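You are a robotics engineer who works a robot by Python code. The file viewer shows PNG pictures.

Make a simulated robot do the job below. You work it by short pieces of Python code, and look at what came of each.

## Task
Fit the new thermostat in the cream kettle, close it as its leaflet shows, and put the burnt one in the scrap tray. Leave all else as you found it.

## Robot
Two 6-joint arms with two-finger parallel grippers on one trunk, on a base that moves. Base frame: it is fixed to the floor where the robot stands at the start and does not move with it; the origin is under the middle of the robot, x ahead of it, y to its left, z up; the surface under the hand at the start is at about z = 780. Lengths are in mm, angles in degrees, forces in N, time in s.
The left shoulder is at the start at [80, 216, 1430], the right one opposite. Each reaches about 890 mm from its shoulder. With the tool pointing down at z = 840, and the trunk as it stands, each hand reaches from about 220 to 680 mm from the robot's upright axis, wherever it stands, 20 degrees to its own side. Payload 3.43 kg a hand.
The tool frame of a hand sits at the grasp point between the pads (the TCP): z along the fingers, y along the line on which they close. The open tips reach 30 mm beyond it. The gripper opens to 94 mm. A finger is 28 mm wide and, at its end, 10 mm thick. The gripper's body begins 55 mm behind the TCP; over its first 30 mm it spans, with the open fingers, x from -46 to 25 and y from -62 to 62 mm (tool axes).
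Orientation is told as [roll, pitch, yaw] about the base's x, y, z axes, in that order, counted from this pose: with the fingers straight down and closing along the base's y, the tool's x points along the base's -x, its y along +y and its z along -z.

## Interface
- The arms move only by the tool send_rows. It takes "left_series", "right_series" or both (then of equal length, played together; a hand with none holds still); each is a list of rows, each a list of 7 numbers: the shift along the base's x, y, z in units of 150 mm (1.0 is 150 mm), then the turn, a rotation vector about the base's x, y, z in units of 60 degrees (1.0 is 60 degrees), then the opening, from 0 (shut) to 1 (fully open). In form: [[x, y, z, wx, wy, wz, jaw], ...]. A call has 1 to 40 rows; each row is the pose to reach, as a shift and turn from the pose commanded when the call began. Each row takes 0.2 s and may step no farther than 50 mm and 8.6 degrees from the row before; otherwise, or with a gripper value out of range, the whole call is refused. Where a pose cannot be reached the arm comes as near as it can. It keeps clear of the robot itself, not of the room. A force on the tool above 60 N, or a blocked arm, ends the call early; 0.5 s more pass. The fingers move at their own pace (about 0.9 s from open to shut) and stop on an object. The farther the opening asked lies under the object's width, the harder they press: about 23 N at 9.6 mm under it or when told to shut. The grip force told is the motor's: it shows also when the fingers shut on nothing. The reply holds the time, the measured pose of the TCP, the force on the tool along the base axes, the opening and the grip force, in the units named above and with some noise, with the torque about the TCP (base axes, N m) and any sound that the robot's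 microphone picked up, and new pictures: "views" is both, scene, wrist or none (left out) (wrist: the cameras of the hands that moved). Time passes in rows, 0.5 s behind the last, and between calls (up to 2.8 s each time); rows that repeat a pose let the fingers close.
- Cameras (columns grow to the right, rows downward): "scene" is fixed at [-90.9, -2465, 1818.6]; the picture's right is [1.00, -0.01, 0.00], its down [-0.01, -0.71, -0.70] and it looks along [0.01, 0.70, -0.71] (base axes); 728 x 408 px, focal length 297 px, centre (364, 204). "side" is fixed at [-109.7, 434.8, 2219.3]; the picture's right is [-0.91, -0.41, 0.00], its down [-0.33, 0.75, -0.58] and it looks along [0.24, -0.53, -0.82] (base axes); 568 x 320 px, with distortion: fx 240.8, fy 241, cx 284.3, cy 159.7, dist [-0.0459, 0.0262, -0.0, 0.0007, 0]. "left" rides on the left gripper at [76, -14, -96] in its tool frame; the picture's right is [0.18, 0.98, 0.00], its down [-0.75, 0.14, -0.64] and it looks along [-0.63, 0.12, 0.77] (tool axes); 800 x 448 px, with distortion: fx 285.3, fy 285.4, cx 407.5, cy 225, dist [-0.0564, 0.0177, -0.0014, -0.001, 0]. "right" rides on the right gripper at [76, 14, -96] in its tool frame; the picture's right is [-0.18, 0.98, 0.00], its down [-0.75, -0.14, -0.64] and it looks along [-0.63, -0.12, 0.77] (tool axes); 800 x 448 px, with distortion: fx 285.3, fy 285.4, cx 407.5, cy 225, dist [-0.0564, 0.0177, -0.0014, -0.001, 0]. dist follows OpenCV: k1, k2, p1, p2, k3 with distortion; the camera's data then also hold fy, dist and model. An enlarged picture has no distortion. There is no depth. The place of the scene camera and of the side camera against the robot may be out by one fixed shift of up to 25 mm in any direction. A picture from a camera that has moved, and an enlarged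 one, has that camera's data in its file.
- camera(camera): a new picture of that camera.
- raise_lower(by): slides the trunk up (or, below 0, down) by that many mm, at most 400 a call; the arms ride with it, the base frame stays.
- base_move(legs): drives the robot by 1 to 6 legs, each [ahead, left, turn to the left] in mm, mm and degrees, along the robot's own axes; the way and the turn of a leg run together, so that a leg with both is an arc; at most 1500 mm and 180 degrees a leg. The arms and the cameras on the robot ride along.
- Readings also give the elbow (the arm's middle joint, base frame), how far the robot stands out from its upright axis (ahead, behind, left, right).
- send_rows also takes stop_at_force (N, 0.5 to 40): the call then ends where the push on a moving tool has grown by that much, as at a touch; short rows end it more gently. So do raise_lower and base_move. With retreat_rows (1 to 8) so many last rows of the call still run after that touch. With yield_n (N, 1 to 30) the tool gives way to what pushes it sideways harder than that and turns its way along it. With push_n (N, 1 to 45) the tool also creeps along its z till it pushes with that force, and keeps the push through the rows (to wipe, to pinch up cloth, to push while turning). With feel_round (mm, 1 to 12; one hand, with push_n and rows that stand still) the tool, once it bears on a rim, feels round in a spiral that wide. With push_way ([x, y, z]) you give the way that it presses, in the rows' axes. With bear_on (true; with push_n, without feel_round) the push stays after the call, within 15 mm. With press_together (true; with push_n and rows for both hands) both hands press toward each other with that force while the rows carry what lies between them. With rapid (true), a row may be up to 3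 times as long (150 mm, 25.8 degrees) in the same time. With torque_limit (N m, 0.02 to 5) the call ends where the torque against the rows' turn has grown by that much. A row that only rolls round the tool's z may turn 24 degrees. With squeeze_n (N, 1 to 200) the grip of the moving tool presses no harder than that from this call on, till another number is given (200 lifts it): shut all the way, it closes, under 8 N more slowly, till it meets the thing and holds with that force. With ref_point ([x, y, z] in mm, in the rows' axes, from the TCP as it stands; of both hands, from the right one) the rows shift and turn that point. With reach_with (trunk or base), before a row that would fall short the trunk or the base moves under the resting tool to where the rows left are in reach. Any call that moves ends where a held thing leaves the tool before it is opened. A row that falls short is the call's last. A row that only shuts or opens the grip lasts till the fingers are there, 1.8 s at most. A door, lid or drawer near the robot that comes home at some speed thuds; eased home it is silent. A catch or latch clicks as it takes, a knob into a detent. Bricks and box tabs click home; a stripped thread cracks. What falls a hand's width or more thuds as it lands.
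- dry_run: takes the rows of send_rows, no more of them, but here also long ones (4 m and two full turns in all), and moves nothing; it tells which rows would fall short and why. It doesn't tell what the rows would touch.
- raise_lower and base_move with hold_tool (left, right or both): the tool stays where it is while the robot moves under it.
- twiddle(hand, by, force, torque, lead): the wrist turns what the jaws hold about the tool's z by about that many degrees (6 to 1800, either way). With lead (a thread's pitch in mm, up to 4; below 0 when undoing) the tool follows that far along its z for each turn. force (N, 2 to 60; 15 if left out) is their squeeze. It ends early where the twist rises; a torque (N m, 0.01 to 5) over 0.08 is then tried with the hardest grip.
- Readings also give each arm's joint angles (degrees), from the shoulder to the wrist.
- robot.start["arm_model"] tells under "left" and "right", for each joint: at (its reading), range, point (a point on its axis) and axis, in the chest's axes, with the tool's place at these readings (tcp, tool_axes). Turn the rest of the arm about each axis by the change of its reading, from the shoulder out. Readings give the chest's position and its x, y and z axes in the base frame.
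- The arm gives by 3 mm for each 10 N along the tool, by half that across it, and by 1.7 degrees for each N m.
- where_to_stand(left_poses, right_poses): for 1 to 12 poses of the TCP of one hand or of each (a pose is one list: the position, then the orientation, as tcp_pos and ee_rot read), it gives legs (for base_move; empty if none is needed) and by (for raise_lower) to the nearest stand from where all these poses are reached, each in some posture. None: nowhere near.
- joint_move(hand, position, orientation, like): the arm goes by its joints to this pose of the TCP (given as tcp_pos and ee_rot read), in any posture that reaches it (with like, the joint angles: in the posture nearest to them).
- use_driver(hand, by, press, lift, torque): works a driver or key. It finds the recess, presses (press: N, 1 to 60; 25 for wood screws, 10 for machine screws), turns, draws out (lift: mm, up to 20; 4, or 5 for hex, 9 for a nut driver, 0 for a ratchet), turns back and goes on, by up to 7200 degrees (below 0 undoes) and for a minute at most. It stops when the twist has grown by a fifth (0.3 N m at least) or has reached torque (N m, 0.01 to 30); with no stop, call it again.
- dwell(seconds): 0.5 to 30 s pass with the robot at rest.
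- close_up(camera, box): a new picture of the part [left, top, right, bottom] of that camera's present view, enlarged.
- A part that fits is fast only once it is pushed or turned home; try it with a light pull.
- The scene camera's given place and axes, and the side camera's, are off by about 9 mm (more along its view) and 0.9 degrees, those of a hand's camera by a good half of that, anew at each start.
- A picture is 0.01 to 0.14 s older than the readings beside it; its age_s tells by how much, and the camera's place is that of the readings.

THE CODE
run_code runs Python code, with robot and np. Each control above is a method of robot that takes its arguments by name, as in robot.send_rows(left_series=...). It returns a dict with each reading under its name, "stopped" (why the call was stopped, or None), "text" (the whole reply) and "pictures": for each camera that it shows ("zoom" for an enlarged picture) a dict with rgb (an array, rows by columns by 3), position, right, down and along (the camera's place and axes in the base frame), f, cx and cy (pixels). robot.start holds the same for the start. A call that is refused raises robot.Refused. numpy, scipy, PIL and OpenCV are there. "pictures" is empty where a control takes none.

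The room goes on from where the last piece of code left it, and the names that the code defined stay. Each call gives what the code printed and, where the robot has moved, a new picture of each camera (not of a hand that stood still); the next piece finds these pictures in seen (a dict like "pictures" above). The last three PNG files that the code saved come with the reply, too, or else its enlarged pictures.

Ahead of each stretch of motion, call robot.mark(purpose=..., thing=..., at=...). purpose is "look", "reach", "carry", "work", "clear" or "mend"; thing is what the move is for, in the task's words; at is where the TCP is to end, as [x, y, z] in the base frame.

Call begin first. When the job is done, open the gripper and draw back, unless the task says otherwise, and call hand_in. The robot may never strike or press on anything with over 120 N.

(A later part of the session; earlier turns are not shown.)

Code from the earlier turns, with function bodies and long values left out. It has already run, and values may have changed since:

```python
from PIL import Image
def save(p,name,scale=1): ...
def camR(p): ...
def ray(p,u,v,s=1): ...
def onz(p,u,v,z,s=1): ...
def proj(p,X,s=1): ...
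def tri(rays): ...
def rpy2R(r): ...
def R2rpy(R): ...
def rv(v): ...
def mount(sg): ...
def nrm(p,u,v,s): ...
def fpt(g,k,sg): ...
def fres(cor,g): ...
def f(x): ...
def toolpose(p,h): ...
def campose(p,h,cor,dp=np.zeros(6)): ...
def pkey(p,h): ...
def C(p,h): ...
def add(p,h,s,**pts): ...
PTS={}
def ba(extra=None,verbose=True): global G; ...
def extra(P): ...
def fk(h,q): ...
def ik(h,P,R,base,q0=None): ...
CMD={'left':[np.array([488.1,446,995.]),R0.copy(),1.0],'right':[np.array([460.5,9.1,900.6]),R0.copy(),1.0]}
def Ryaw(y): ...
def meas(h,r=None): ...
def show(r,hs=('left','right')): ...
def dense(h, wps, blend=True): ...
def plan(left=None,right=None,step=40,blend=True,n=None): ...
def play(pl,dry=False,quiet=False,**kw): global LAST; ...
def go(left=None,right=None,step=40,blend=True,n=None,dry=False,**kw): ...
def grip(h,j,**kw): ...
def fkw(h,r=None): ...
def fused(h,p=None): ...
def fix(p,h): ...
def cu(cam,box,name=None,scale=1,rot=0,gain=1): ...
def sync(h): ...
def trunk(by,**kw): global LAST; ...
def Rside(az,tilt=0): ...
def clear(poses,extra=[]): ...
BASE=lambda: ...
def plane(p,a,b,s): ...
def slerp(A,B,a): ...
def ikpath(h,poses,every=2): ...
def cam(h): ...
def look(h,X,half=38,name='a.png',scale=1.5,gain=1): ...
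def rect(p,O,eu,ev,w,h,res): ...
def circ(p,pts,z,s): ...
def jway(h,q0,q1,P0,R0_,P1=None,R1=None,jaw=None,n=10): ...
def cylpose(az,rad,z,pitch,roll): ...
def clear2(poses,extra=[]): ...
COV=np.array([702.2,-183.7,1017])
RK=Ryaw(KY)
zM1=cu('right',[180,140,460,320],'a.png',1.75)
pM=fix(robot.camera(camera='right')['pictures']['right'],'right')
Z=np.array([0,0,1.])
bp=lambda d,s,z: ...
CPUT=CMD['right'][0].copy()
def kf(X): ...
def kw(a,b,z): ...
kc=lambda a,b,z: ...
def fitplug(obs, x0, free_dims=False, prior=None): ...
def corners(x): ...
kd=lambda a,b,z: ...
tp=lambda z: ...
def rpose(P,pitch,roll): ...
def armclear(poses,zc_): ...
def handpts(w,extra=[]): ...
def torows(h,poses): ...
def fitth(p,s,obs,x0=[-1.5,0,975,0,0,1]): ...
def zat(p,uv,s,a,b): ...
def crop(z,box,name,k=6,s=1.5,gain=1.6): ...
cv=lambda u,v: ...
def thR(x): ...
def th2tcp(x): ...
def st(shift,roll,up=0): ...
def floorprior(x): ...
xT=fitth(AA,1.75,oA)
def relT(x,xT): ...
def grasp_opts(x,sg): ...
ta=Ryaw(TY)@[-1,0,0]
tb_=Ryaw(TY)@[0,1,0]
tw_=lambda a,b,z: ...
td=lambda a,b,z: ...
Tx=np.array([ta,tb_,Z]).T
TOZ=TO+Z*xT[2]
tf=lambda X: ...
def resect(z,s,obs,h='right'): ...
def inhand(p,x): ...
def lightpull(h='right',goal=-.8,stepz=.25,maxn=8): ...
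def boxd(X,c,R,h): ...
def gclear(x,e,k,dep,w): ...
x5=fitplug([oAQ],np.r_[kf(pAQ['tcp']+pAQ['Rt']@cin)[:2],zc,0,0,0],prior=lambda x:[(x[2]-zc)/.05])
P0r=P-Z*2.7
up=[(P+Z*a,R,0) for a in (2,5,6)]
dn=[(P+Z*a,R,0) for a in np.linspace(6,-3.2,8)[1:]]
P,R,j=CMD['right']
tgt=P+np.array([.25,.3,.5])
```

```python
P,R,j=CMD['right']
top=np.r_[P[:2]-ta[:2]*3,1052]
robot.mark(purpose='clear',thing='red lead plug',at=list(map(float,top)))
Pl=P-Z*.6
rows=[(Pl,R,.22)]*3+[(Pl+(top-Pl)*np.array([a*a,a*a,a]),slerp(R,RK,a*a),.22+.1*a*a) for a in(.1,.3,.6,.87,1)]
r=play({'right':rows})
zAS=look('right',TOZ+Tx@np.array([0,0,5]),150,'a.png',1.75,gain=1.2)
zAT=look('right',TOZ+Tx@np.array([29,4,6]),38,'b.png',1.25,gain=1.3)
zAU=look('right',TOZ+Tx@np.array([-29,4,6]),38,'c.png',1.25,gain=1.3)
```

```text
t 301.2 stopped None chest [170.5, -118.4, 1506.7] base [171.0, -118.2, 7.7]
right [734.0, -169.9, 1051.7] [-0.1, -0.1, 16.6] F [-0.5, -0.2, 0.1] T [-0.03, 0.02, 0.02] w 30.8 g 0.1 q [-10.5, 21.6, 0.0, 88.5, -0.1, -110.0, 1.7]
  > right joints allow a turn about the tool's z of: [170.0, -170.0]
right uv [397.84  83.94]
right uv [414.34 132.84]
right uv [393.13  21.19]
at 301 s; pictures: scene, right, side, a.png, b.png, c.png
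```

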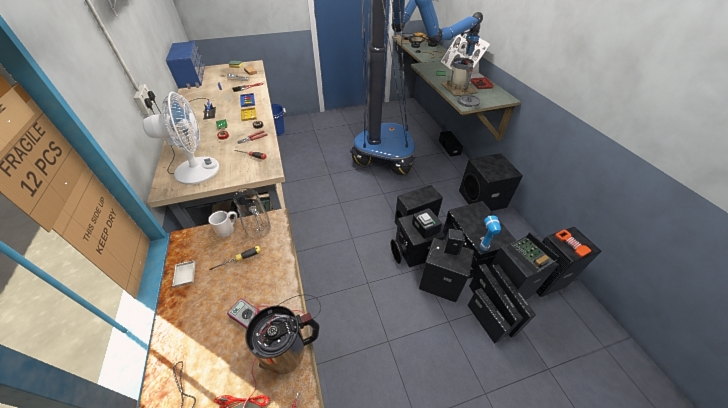

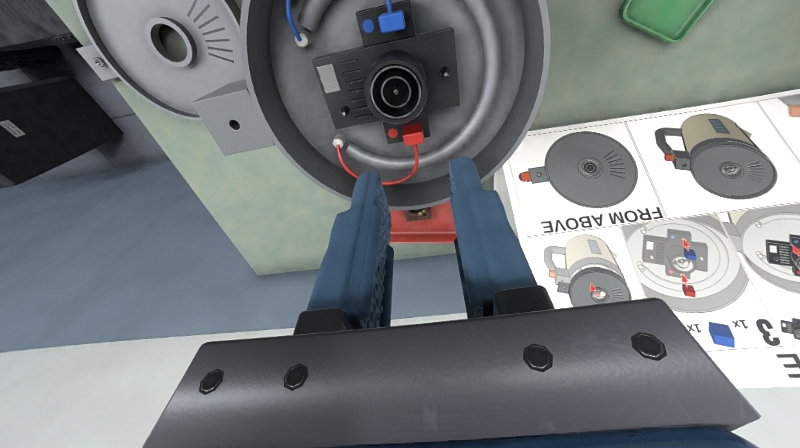

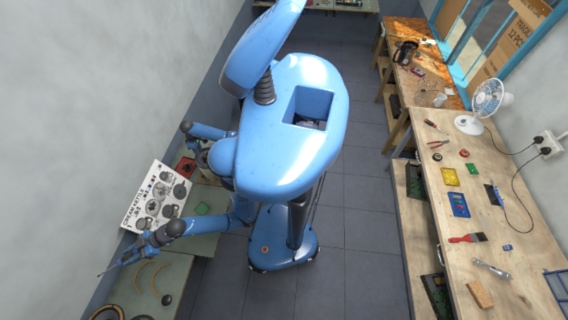

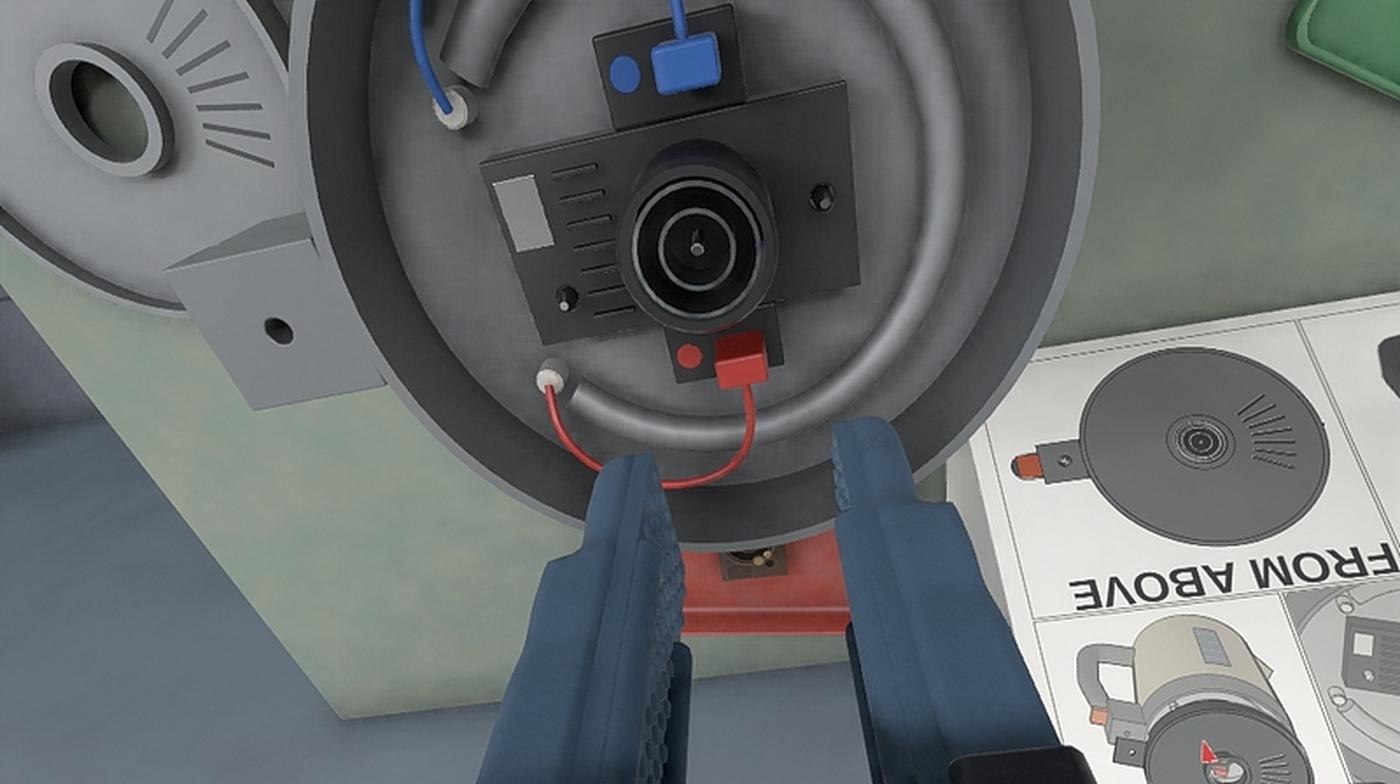

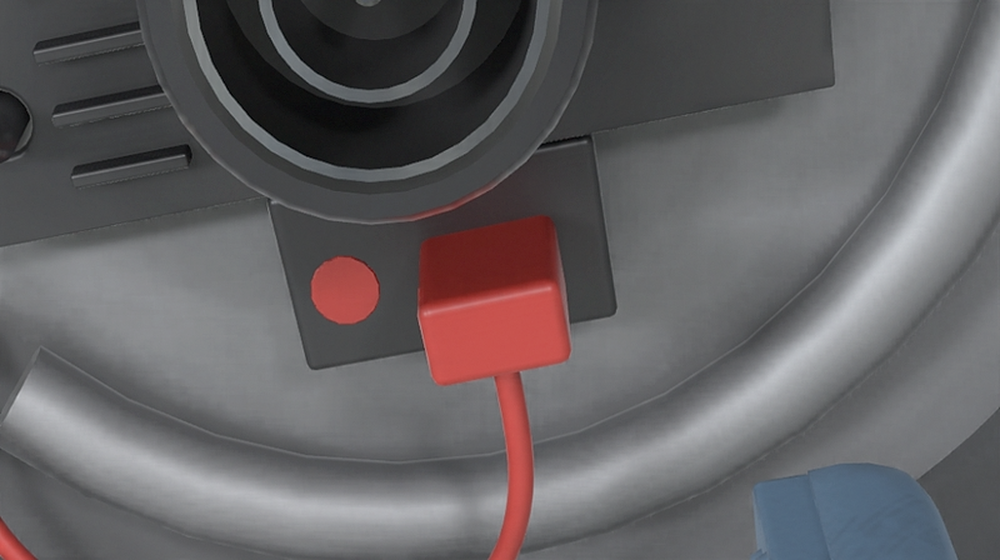

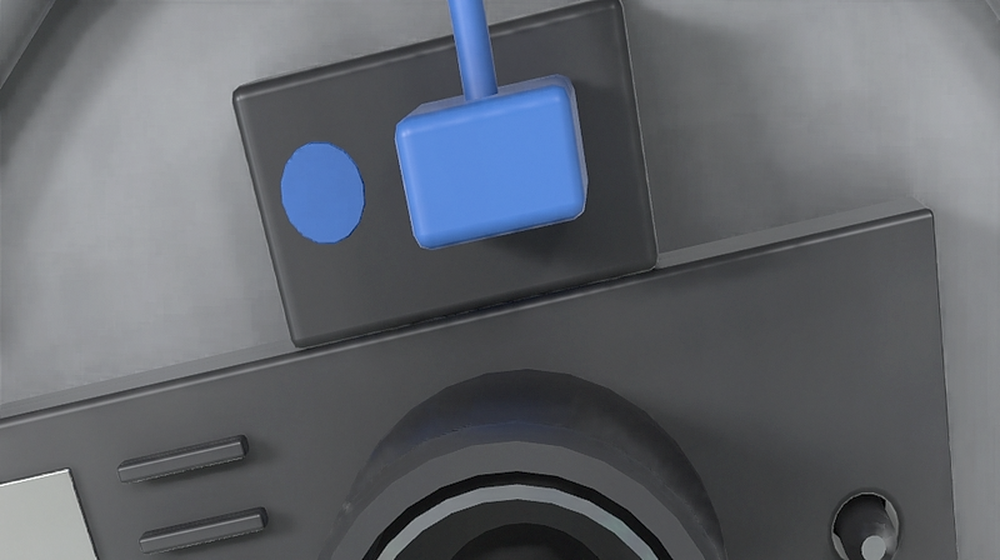

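```python
pAT=resect(zAT,1.25,{'c4':(834,86),'rd':(345,290),'rw':(616,315),'rw1':(309,370)})
oAT=(pAT,1.25,[(-1,1,-1,553,213),(-1,-1,-1,421,238),(-1,-1,1,418,309),(-1,1,1,564,281),(1,1,1,572,361),(1,-1,1,433,387)])
x6=fitplug([oAT],np.r_[x5[:2],971,0,0,0],prior=lambda x:[(relT(x,xT)[0]-29)/.1]); print(relT(x6,xT))
print(CPUT,COV,[bp(578,612,860),bp(580,626,900),bp(590,640,1056),bp(615,470,1056)])
print(PTS)
```

```text
tcp in part frame [35.99  4.34 89.12] shift [ 0.18  0.67 -0.39] res 2.4
[ 27.66   5.03 970.97  -0.42  -0.76   0.5 ] +- [0.1  0.06 0.29 0.43 0.45 0.5 ] res 1.5
[29.02  4.1   7.87 -0.42 -0.76 -0.62]
[ 726.97 -423.95  822.87] [ 702.2 -183.7 1017. ] [array([ 726.89, -423.91,  860.  ]), array([ 732.75, -436.77,  900.  ]), array([ 746.29, -447.38, 1056.  ]), array([ 722.32, -277.3 , 1056.  ])]
{'b_fl': array([762.14, -75.08, 792.91]), 'b_fr': array([ 820.61, -277.97,  793.02]), 'b_nl': array([ 593.24, -123.46,  793.03]), 'b_nr': array([ 651.53, -326.25,  792.98]), 'd_hole': array([ 671.78, -413.55,  811.97]), 'd_tip': array([ 861.59, -411.32,  786.36]), 'hub': array([ 701.51, -183.3 ,  994.47]), 'lf_c': array([794.1 ,  49.29, 840.84]), 'lf_ll': array([675.86, 347.81, 784.43]), 'lf_lr': array([791.67, -55.48, 785.7 ]), 'lf_s': array([810.8 ,  -8.56, 840.43]), 'lf_tl': array([ 819.7 ,  390.36, 1043.65]), 'lf_tr': array([ 935.53,  -13.91, 1045.91]), 'n_blue': array([541.56, 217.92, 790.41]), 'n_c1': array([488.96, 189.68, 789.8 ]), 'n_c1b': array([488.92, 189.86, 780.23]), 'n_c2': array([506.21, 224.96, 789.73]), 'n_holeA': array([501.83, 194.  , 789.89]), 'n_lab1': array([500.24, 208.4 , 790.61]), 'n_lab2': array([506.35, 220.88, 790.64]), 'n_lab3': array([514.22, 217.29, 790.58]), 'n_lab4': array([508.04, 204.56, 790.66]), 'n_pin': array([536.72, 188.08, 811.71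]), 'n_red': array([515.91, 166.06, 790.17]), 'n_wing': array([508.81, 162.32, 789.93]), 'screw': array([ 727.89, -272.9 ,  989.5 ]), 'spout': array([ 680.22, -106.04,  791.63]), 't_fr': array([1115.46, -427.03,  780.03]), 't_nr': array([ 646.61, -563.16,  779.86]), 'tab1': array([ 717.62, -293.22,  984.96]), 'tab2': array([ 747.67, -284.6 ,  985.11]), 'o_cb': array([ 671.67, -158.26,  953.3 ]), 'o_cb2': array([ 694.74, -232.36,  953.64]), 'o_ct': array([ 671.62, -158.12,  962.7 ]), 'o_ct2': array([ 694.94, -232.46,  962.59]), 'o_pb2': array([ 667.42, -184.98,  963.01]), 'o_pin': array([ 701.08, -184.8 ,  983.88]), 'o_post': array([ 686.03, -237.54,  961.12]), 'o_pt3': array([ 672.53, -183.37,  979.54]), 'o_pt4': array([ 676.67, -193.94,  978.45]), 'o_w2': array([ 662.15, -182.02,  962.62]), 'o_wb2': array([ 662.72, -182.14,  952.78]), 'o_bd': array([ 675.69, -201.97,  962.99]), 'o_blob': array([ 692.63, -173.95,  986.89]), 'o_blob2': array([ 709.12, -195.59,  986.5 ]), 'o_hB': array([ 692.32, -159.02,  964.05]), 'o_pA': array([ 720.58, -214.19,  968.57]), 'o_pB': array([ 693.15, -158.57,  967.29]), 'o_q3': array([ 659.32, -181.27,  968.87]), 'o_q4': array([ 665.14, -190.56,  970.13]), 'o_r3': array([ 728.84, -165.66,  978.24]), 'o_r4': array([ 733.32, -176.38,  976.59]), 'o_tab': array([ 671.98, -189.42,  970.19]), 'o_w1': array([ 670.53, -208.53,  961.79]), 'o_w3': array([ 685.33, -204.04,  962.73]), 'o_w4': array([ 677.11, -177.54,  962.97]), 'o_c3': array([ 732.79, -220.55,  962.88]), 'o_c4': array([ 711.01, -145.14,  959.08]), 'o_rd': array([ 731.65, -184.57,  962.18]), 'o_rpost': array([ 743.61, -220.05,  960.39]), 'o_rw1': array([ 739.56, -187.06,  961.78]), 'o_rw2': array([ 730.94, -160.58,  962.22]), 'n_bw1': array([540.29, 226.07, 789.69]), 'n_bw2': array([564.74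, 214.04, 789.21]), 'n_c3': array([575.73, 190.79, 789.74]), 'n_holeB': array([560.99, 176.14, 789.74]), 'n_rw1': array([533.17, 150.06, 789.71])}
at 301 s; pictures: none, as the robot has not moved
```

```python
pAS=C(zAS,'right')
for z in (797,799,801): print(onz(pAS,98,108,z,1.75))
W=[(np.array([735,-290,1056.]),RK,.5),(bp(588,640,1050),RK,.64),(bp(580,628,930),RK,.64),(bp(578,613,868),RK,.64)]
pl=plan(right=W,step=42)
print(len(pl['right']),clear(pl['right'][5:]),clear2(pl['right']))
for q in pl['right']: print(q[0],clear([q]))
play(pl,dry=True);
```

```text
[ 724.81 -426.97  797.  ]
[ 724.43 -425.54  799.  ]
[ 724.06 -424.11  801.  ]
13 [81.61 40.64 59.  ] [202.23 226.09]
[ 733.92 -184.01 1052.46] [ 28.46  59.89 243.46]
[ 734.2  -211.42 1053.37] [ 29.37  39.5  244.37]
[ 734.62 -252.53 1054.75] [ 30.75  34.75 245.75]
[ 735.45 -293.65 1055.53] [ 31.54  36.04 246.53]
[ 737.65 -334.71 1054.3 ] [ 48.63  34.3  245.3 ]
[ 740.09 -375.75 1052.74] [ 81.61  40.64 243.74]
[ 742.52 -416.78 1051.18] [118.32  70.58 242.18]
[ 742.52 -446.06 1030.11] [142.69  91.71 221.11]
[ 738.78 -443.26  989.26] [135.16  84.17 180.26]
[ 735.01 -440.04  948.42] [122.03  70.52 139.42]
[ 731.13 -433.77  907.97] [114.52  62.05  98.97]
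[ 728.49 -427.84  881.32] [108.08  55.6   72.32]
[ 727.17 -424.87  868.  ] [104.86  52.38  59.  ]
13 rows; every row is in reach
at 301 s; pictures: scene, side
```

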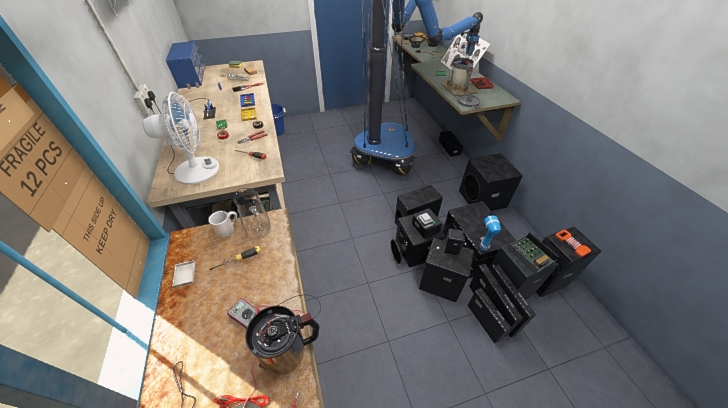

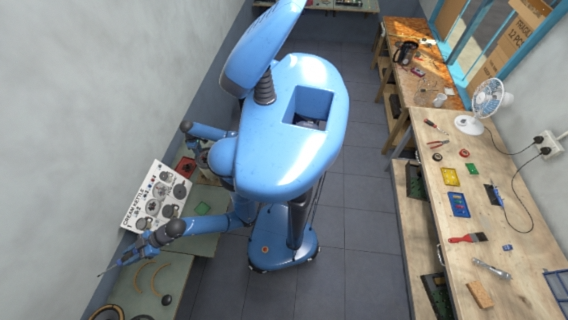

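```python
W=[(np.array([734,-290,1056.]),RK,.5),(np.array([731,-428,1048.]),RK,.64),(np.array([727,-427,930.]),RK,.64),(np.array([726,-424.3,860.]),RK,.64)]
pl=plan(right=W,step=42); cl=clear(pl['right']); print(cl)
assert cl.min()>25
robot.mark(purpose='reach',thing='base cover of the kettle',at=[726,-424,822])
r=play(pl)
pAV=cam('right')
zAV=look('right',[726,-440,795],170,'a.png',1.75,gain=1.1)
zAW=look('right',[726,-424,800],70,'b.png',1.75,gain=1.1)
zAX=look('right',[752,-512,795],50,'c.png',1.75,gain=1.1)
```

```text
[28.44 33.73 51.  ]
t 304.4 stopped None chest [170.3, -118.6, 1506.7] base [170.9, -118.2, 7.7]
right [725.3, -424.3, 858.7] [0.1, -0.3, 16.4] F [0.6, -0.7, -0.1] T [0.01, -0.03, 0.01] w 58.6 g 0.0 q [21.1, 19.8, 0.0, 56.2, 0.2, -75.8, -29.7]
  > right joints allow a turn about the tool's z of: [200.0, -140.0]
right uv [389.11 155.71]
right uv [417.01 162.55]
right uv [270.44 183.22]
at 304 s; pictures: scene, right, side, a.png, b.png, c.png
```

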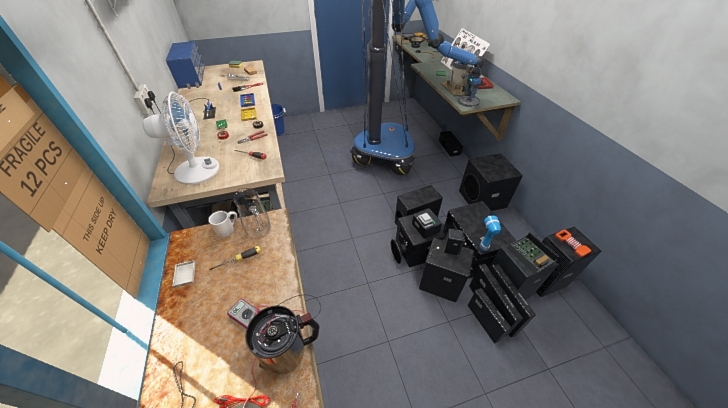

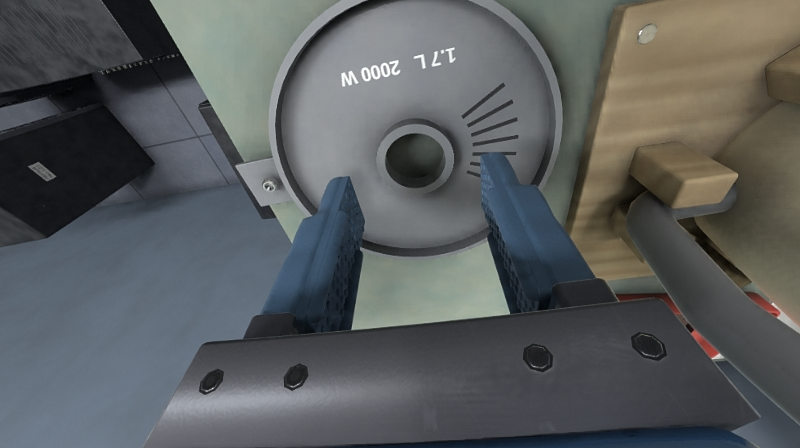

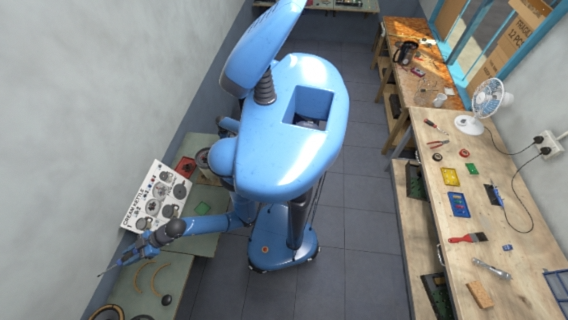

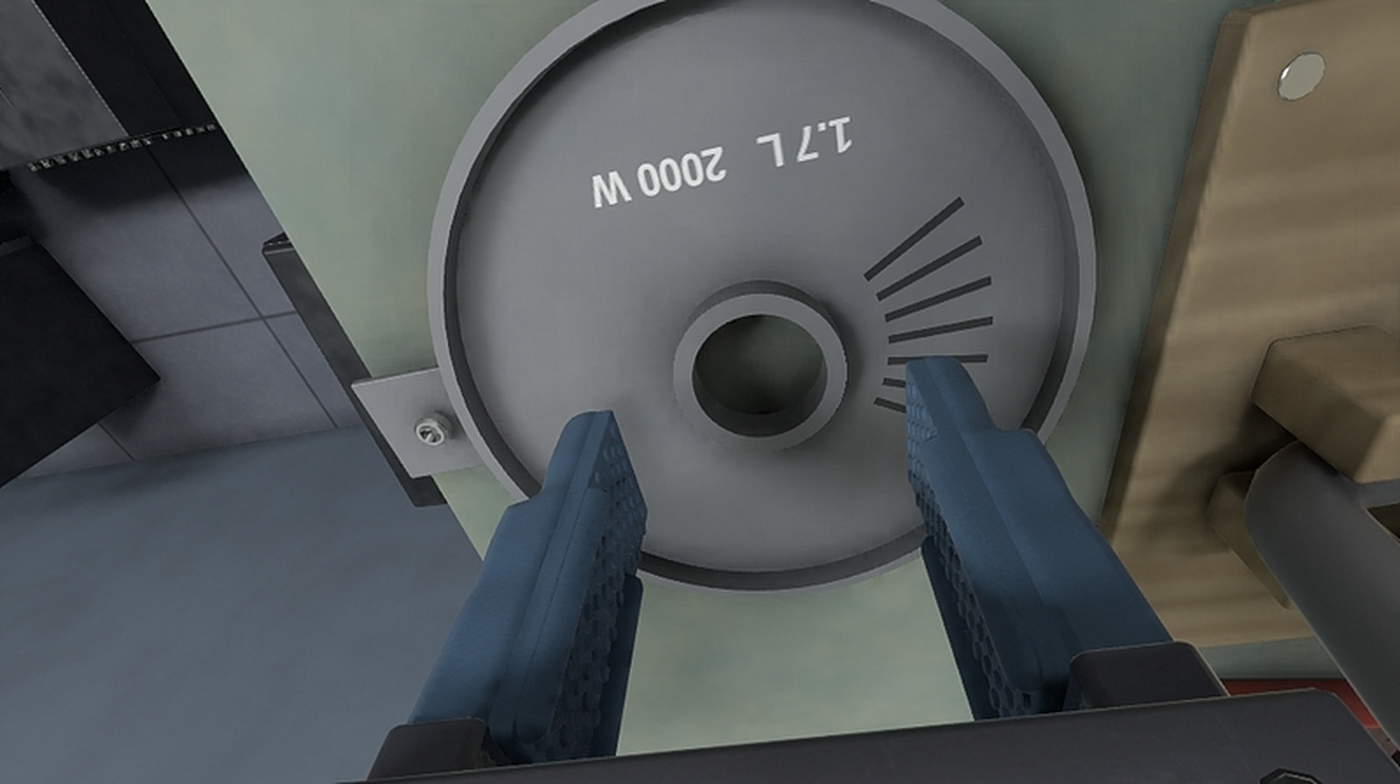

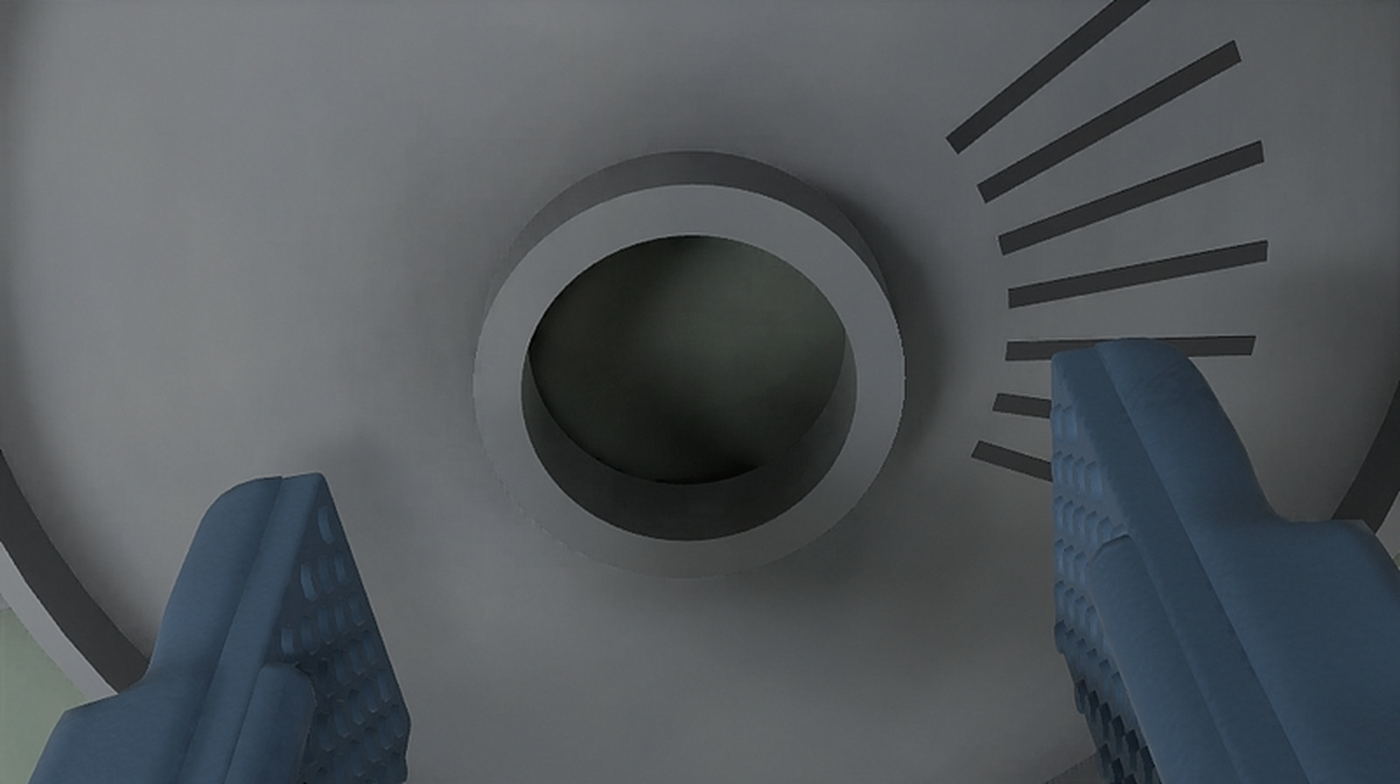

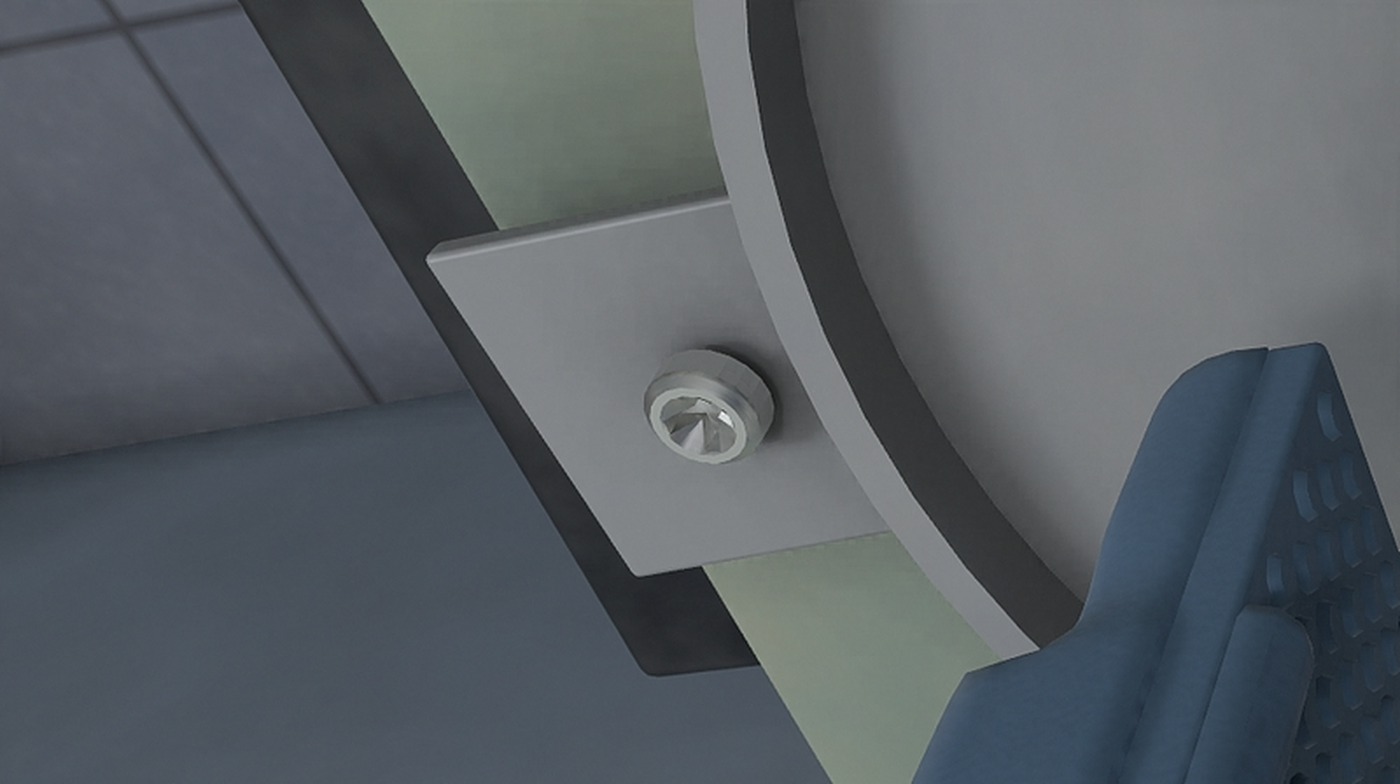

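```python
pW=C(zAW,'right'); pX=C(zAX,'right'); pV=C(zAV,'right')
outer=[(693,184),(473,380),(905,375),(689,578),(560,222),(830,228)]
inner=[(692,235),(521,388),(857,385),(689,541)]
for z in (795,797,799,801): print(z,circ(pW,outer[:4],z,1.75),circ(pW,inner,z,1.75))
for z in (787,789,791):
    t1=onz(pX,425,260,z,1.75); t2=onz(pX,636,578,z,1.75); print(z,t1,t2,np.linalg.norm(t2-t1),np.degrees(np.arctan2(*(t2-t1)[1::-1])),onz(pX,698,425,z+4.5,1.75))
rim=[(428,290),(1097,270),(756,596),(545,0),(965,5),(485,465),(1043,437)]
for z in (795,797,799,801): print(z,circ(pV,rim[:3]+rim[5:],z,1.75))
print(toolpose(zAW,'right')[0],CMD['right'][0],fused('right')[0])
Image.fromarray(np.asarray(zM1['rgb'])).resize((1400,784)).save('a.png')
Image.fromarray(np.asarray(pM['rgb'])).resize((1400,784)).save('b.png')
```

```text
795 (array([ 728.55, -424.6 ]), np.float64(22.653859064956123), np.float64(0.00938324236921062)) (array([ 728.57, -424.58]), np.float64(17.648318445004076), np.float64(0.009429228719405103))
797 (array([ 727.52, -424.77]), np.float64(22.353098085175503), np.float64(0.009258666992536746)) (array([ 727.54, -424.76]), np.float64(17.414012866819508), np.float64(0.009304042766981269))
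799 (array([ 726.49, -424.95]), np.float64(22.05233710540781), np.float64(0.009134091597957195)) (array([ 726.51, -424.93]), np.float64(17.179707288611237), np.float64(0.009178856855879047))
801 (array([ 725.46, -425.12]), np.float64(21.75157612562213), np.float64(0.0090095162202104)) (array([ 725.48, -425.11]), np.float64(16.945401710387724), np.float64(0.009053670950482484))
787 [ 746.67 -536.09  787.  ] [ 777.43 -526.3   787.  ] 32.280503342197385 17.667335811181427 [ 757.19 -515.21  791.5 ]
789 [ 745.46 -534.85  789.  ] [ 775.83 -525.18  789.  ] 31.87354709060975 17.66733581118151 [ 755.81 -514.2   793.5 ]
791 [ 744.25 -533.61  791.  ] [ 774.24 -524.06  791.  ] 31.46659083902209 17.6673358111814 [ 754.43 -513.2   795.5 ]
795 (array([ 727.86, -425.13]), np.float64(82.4142787934713), np.float64(0.6492121223204776))
797 (array([ 726.84, -425.3 ]), np.float64(81.32011646260946), np.float64(0.6405929429806889))
799 (array([ 725.82, -425.46]), np.float64(80.22595413174466), np.float64(0.6319737636387259))
801 (array([ 724.8 , -425.63]), np.float64(79.13179180088322), np.float64(0.6233545842987382))
[ 724.74 -424.59  860.21] [ 726.  -424.3  860. ] [ 724.74 -424.59  860.21]
at 304 s; pictures: a.png, b.png
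```

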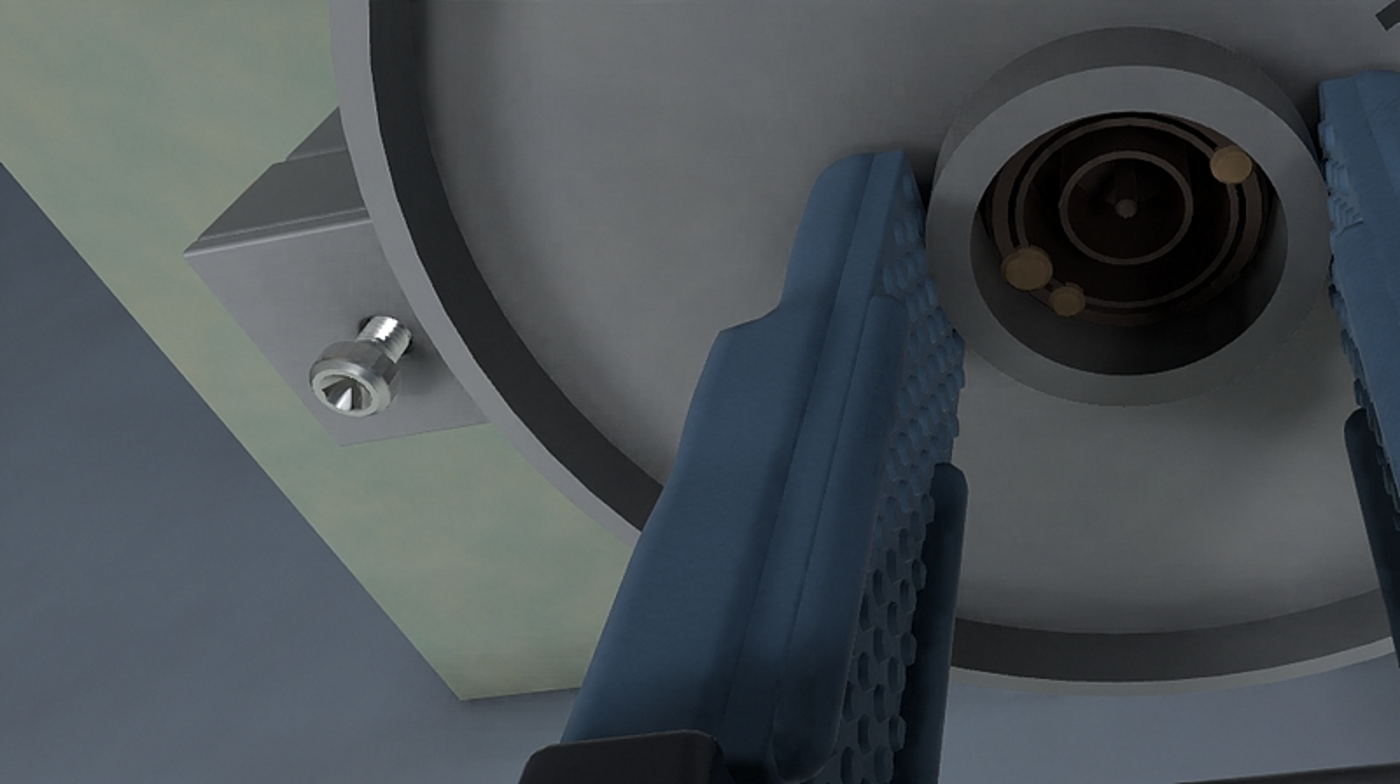

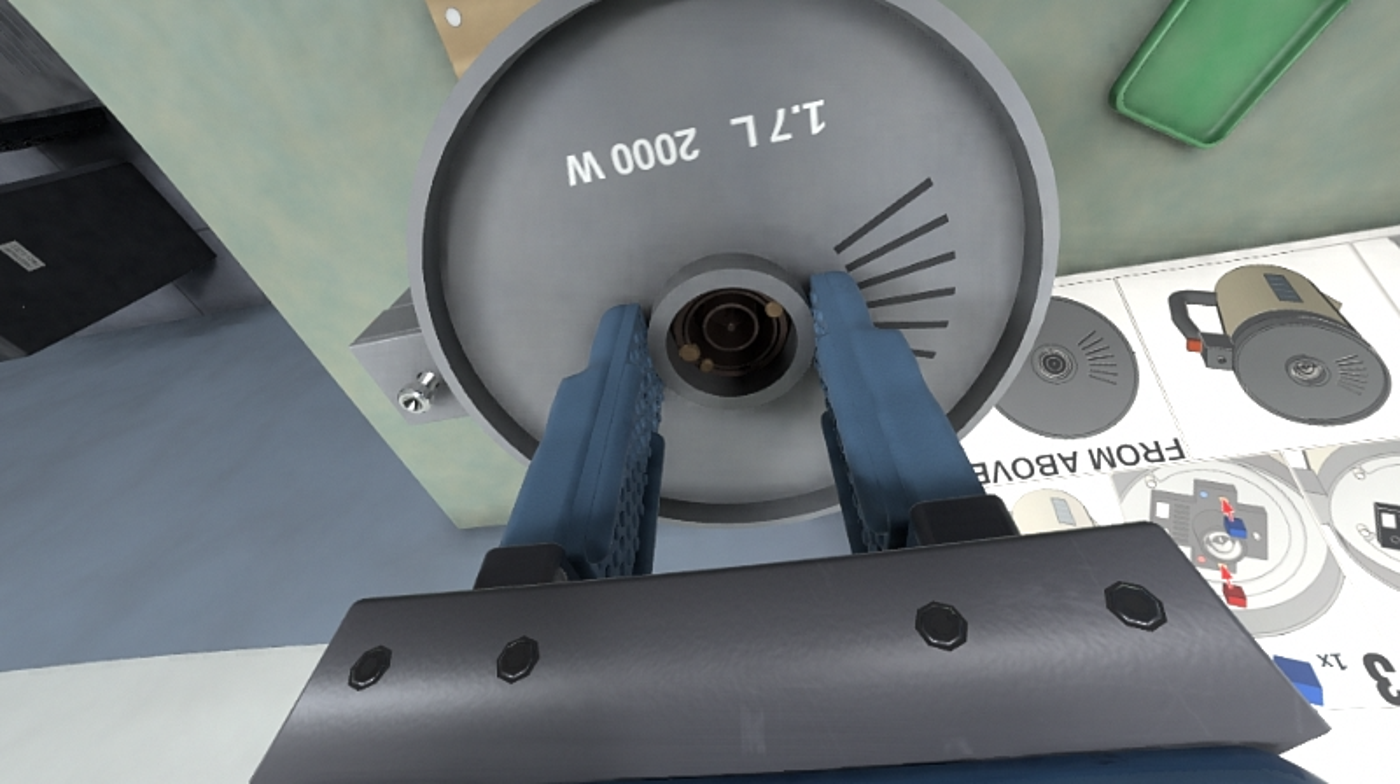

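```python
G=np.array([727.3,-424.7,821.3])
r=go(right=[(G+Z*6,RK,.62)],n=4)
r=go(right=[(G,RK,.6)],n=2,stop_at_force=4)
print(fused('right')[0])
r=grip('right',0.0)
pAY=cam('right')
zAY=cu('right',[159,115,467,287],'a.png',1.75)
print(zM1['cx'],zM1['cy'],zM1['f'],zAY['cx'],zAY['cy'],zAY['f'])
Image.fromarray(np.asarray(pAY['rgb'])).resize((1400,784)).save('b.png')
```

```text
t 305.6 stopped None chest [170.6, -118.5, 1506.7] base [171.0, -118.2, 7.7]
right [727.2, -425.7, 826.7] [0.2, -0.3, 16.4] F [0.4, -0.4, 0.1] T [0.01, -0.01, 0.0] w 58.6 g 0.1 q [21.0, 23.8, 0.0, 43.5, 0.2, -67.1, -29.6]
  > right joints allow a turn about the tool's z of: [200.0, -140.0]
t 306.5 stopped None chest [170.4, -118.6, 1506.7] base [171.0, -118.2, 7.7]
right [728.1, -424.3, 821.8] [0.1, -0.3, 16.4] F [0.3, -0.2, 0.1] T [-0.01, -0.01, 0.0] w 55.5 g 0.1 q [21.0, 24.9, 0.0, 40.5, 0.2, -65.2, -29.6]
  > right joints allow a turn about the tool's z of: [200.0, -140.0]
[ 727.53 -424.57  822.7 ]
t 307.6 stopped None chest [170.3, -118.6, 1506.7] base [170.9, -118.2, 7.7]
right [728.4, -424.0, 821.4] [0.1, -0.3, 16.4] F [-1.3, -0.3, 0.4] T [0.1, 0.02, 0.03] w 42.8 g 23.5 q [20.9, 25.1, 0.0, 40.1, 0.1, -65.1, -29.5]
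  > left_mean force: [-0.2, -0.07, -1.15]
  > right_mean force: [-0.23, -0.11, 0.51]
  > right joints allow a turn about the tool's z of: [200.0, -140.0]
619.3 210.5 687.8 647.7 285.5 717.7
at 308 s; pictures: scene, right, side, a.png, b.png
```

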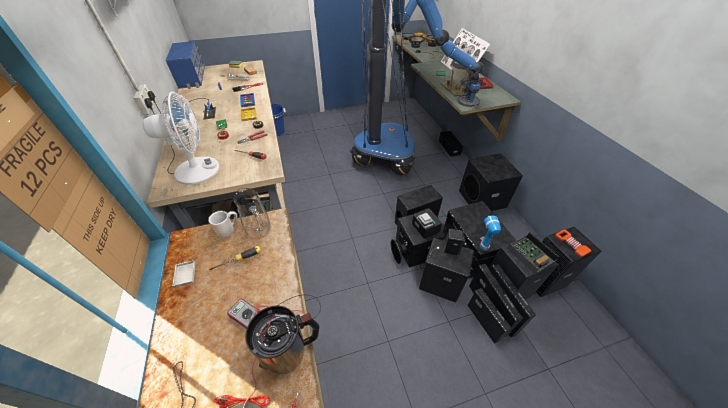

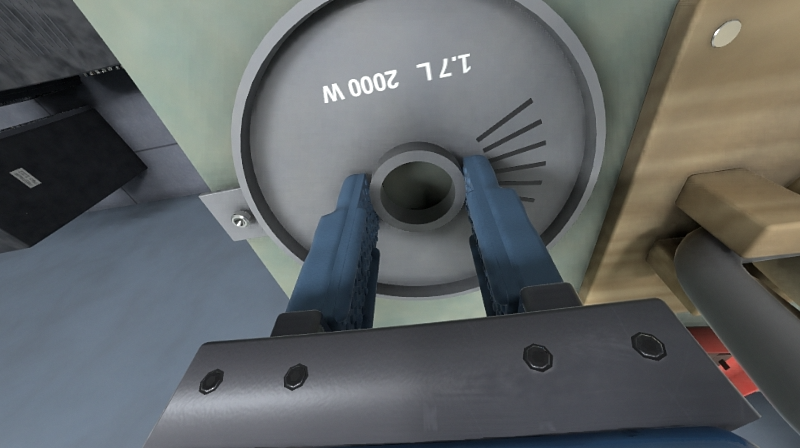

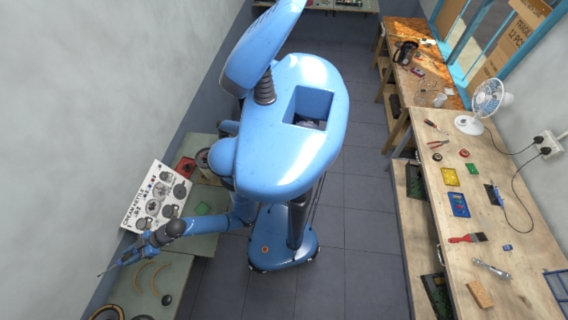

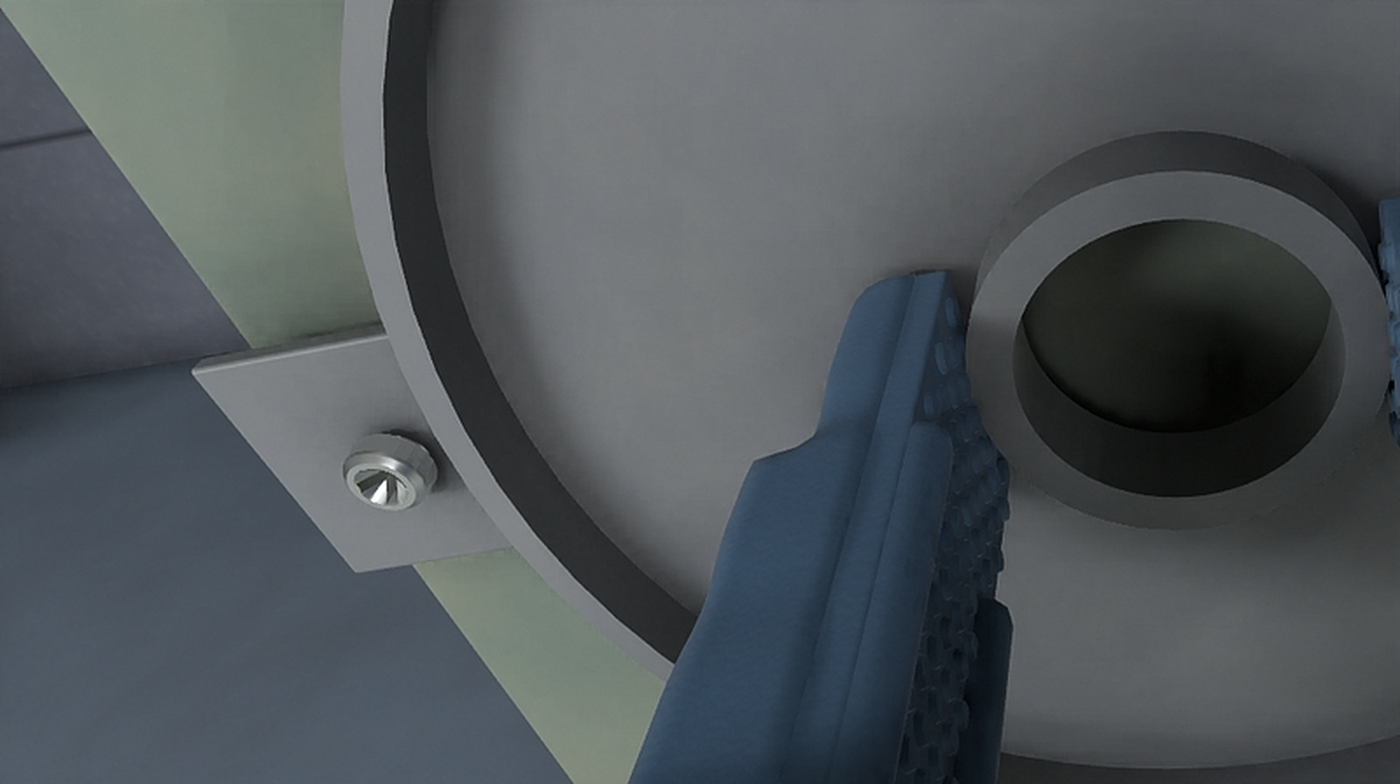

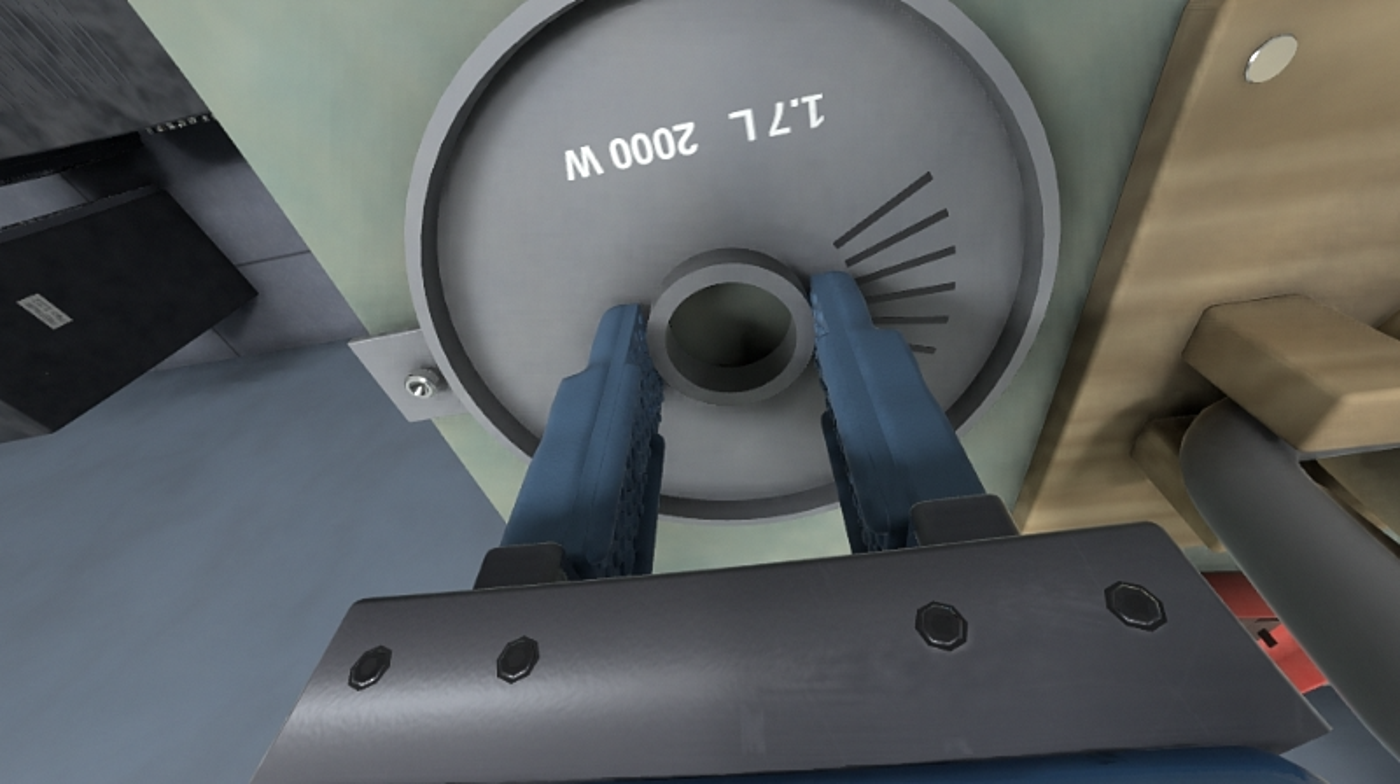

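```python
COV2=COV+np.array([1.3,.4,0])
W=[(G+Z*25,RK,0),(bp(580,626,900),RK,0),(bp(588,636,1056),RK,0),(bp(615,470,1056),RK,0),(COV2+Z*36,RK,0),(COV2+Z*18,RK,0)]
pl=plan(right=W,step=34)
ang=np.radians(np.arange(0,360,15)); CX=[[81*np.cos(a),81*np.sin(a),z] for a in ang for z in(22,41)]+[[0,-112,35],[0,-93,45]]
for q in pl['right']: print(q[0],clear([q],CX))
play(pl,dry=True);
```

```text
[ 727.3  -424.7   832.46] [80.27 31.4   8.46]
[ 728.43 -427.2   854.59] [82.9  33.71 30.59]
[ 731.41 -433.65  887.31] [89.72 39.84 63.31]
[ 734.12 -437.69  920.42] [94.14 43.74 96.42]
[ 736.37 -439.3   953.8 ] [ 96.12  45.33 129.8 ]
[ 738.61 -440.87  987.17] [ 98.07  46.94 163.17]
[ 740.86 -442.44 1020.55] [100.04  48.63 196.55]
[ 741.86 -435.2  1051.64] [ 94.62  46.33 227.64]
[ 738.06 -402.79 1056.  ] [ 64.14  26.53 232.  ]
[ 733.9  -369.56 1056.  ] [ 34.33  25.   232.  ]
[ 729.73 -336.33 1056.  ] [ 21.    26.32 232.  ]
[ 725.56 -303.11 1056.  ] [ 21.  36. 232.]
[ 720.62 -269.99 1055.66] [ 20.66  35.66 231.66]
[ 714.28 -237.12 1054.72] [ 19.72  23.8  230.72]
[ 707.71 -204.31 1053.48] [ 18.48  18.48 229.48]
[ 703.64 -184.01 1046.01] [ 11.01  11.01 222.01]
[ 703.5 -183.3 1035. ] [  0.   0. 211.]
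17 rows; every row is in reach
at 308 s; pictures: scene, side
```

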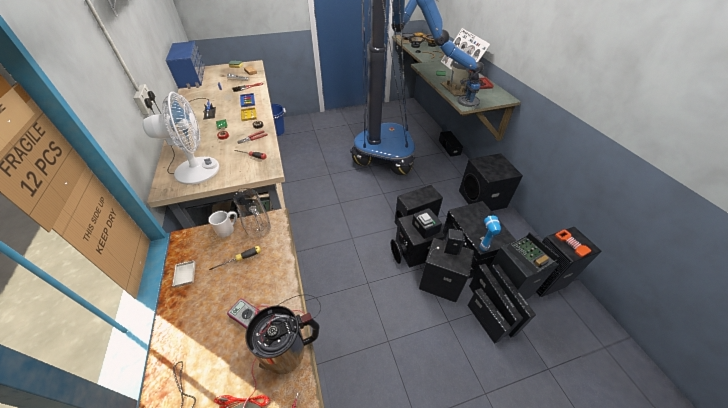

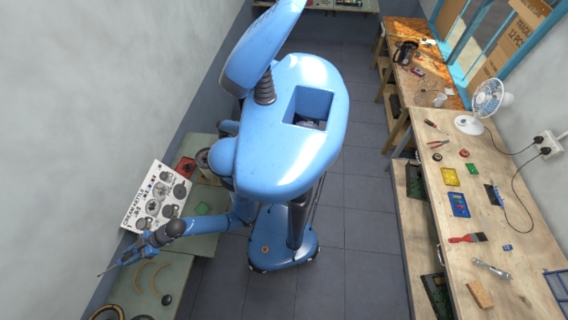

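```python
robot.mark(purpose='carry',thing='base cover onto the kettle',at=list(map(float,COV2)))
r=play(pl)
pAZ=cam('right')
zAZ=cu('right',[159,115,467,287],'a.png',1.75,gain=1.2)
zBA=look('right',TOZ+Z*22,50,'c.png',1.75,gain=1.5)
Image.fromarray(np.asarray(pAZ['rgb'])).resize((1400,784)).save('b.png')
print(fused('right')[0])
```

```text
t 311.5 stopped None chest [171.4, -119.0, 1505.9] base [171.0, -118.2, 7.7]
right [703.6, -184.9, 1033.5] [0.1, -0.3, 16.4] F [-1.1, 0.4, -1.1] T [0.01, -0.01, 0.02] w 42.8 g 22.5 q [-9.9, 15.7, 0.0, 94.1, 0.0, -109.6, 1.4]
  > right joints allow a turn about the tool's z of: [170.0, -170.0]
right uv [419.76 164.81]
[ 704.09 -185.25 1034.6 ]
at 311 s; pictures: scene, right, side, a.png, c.png, b.png
```

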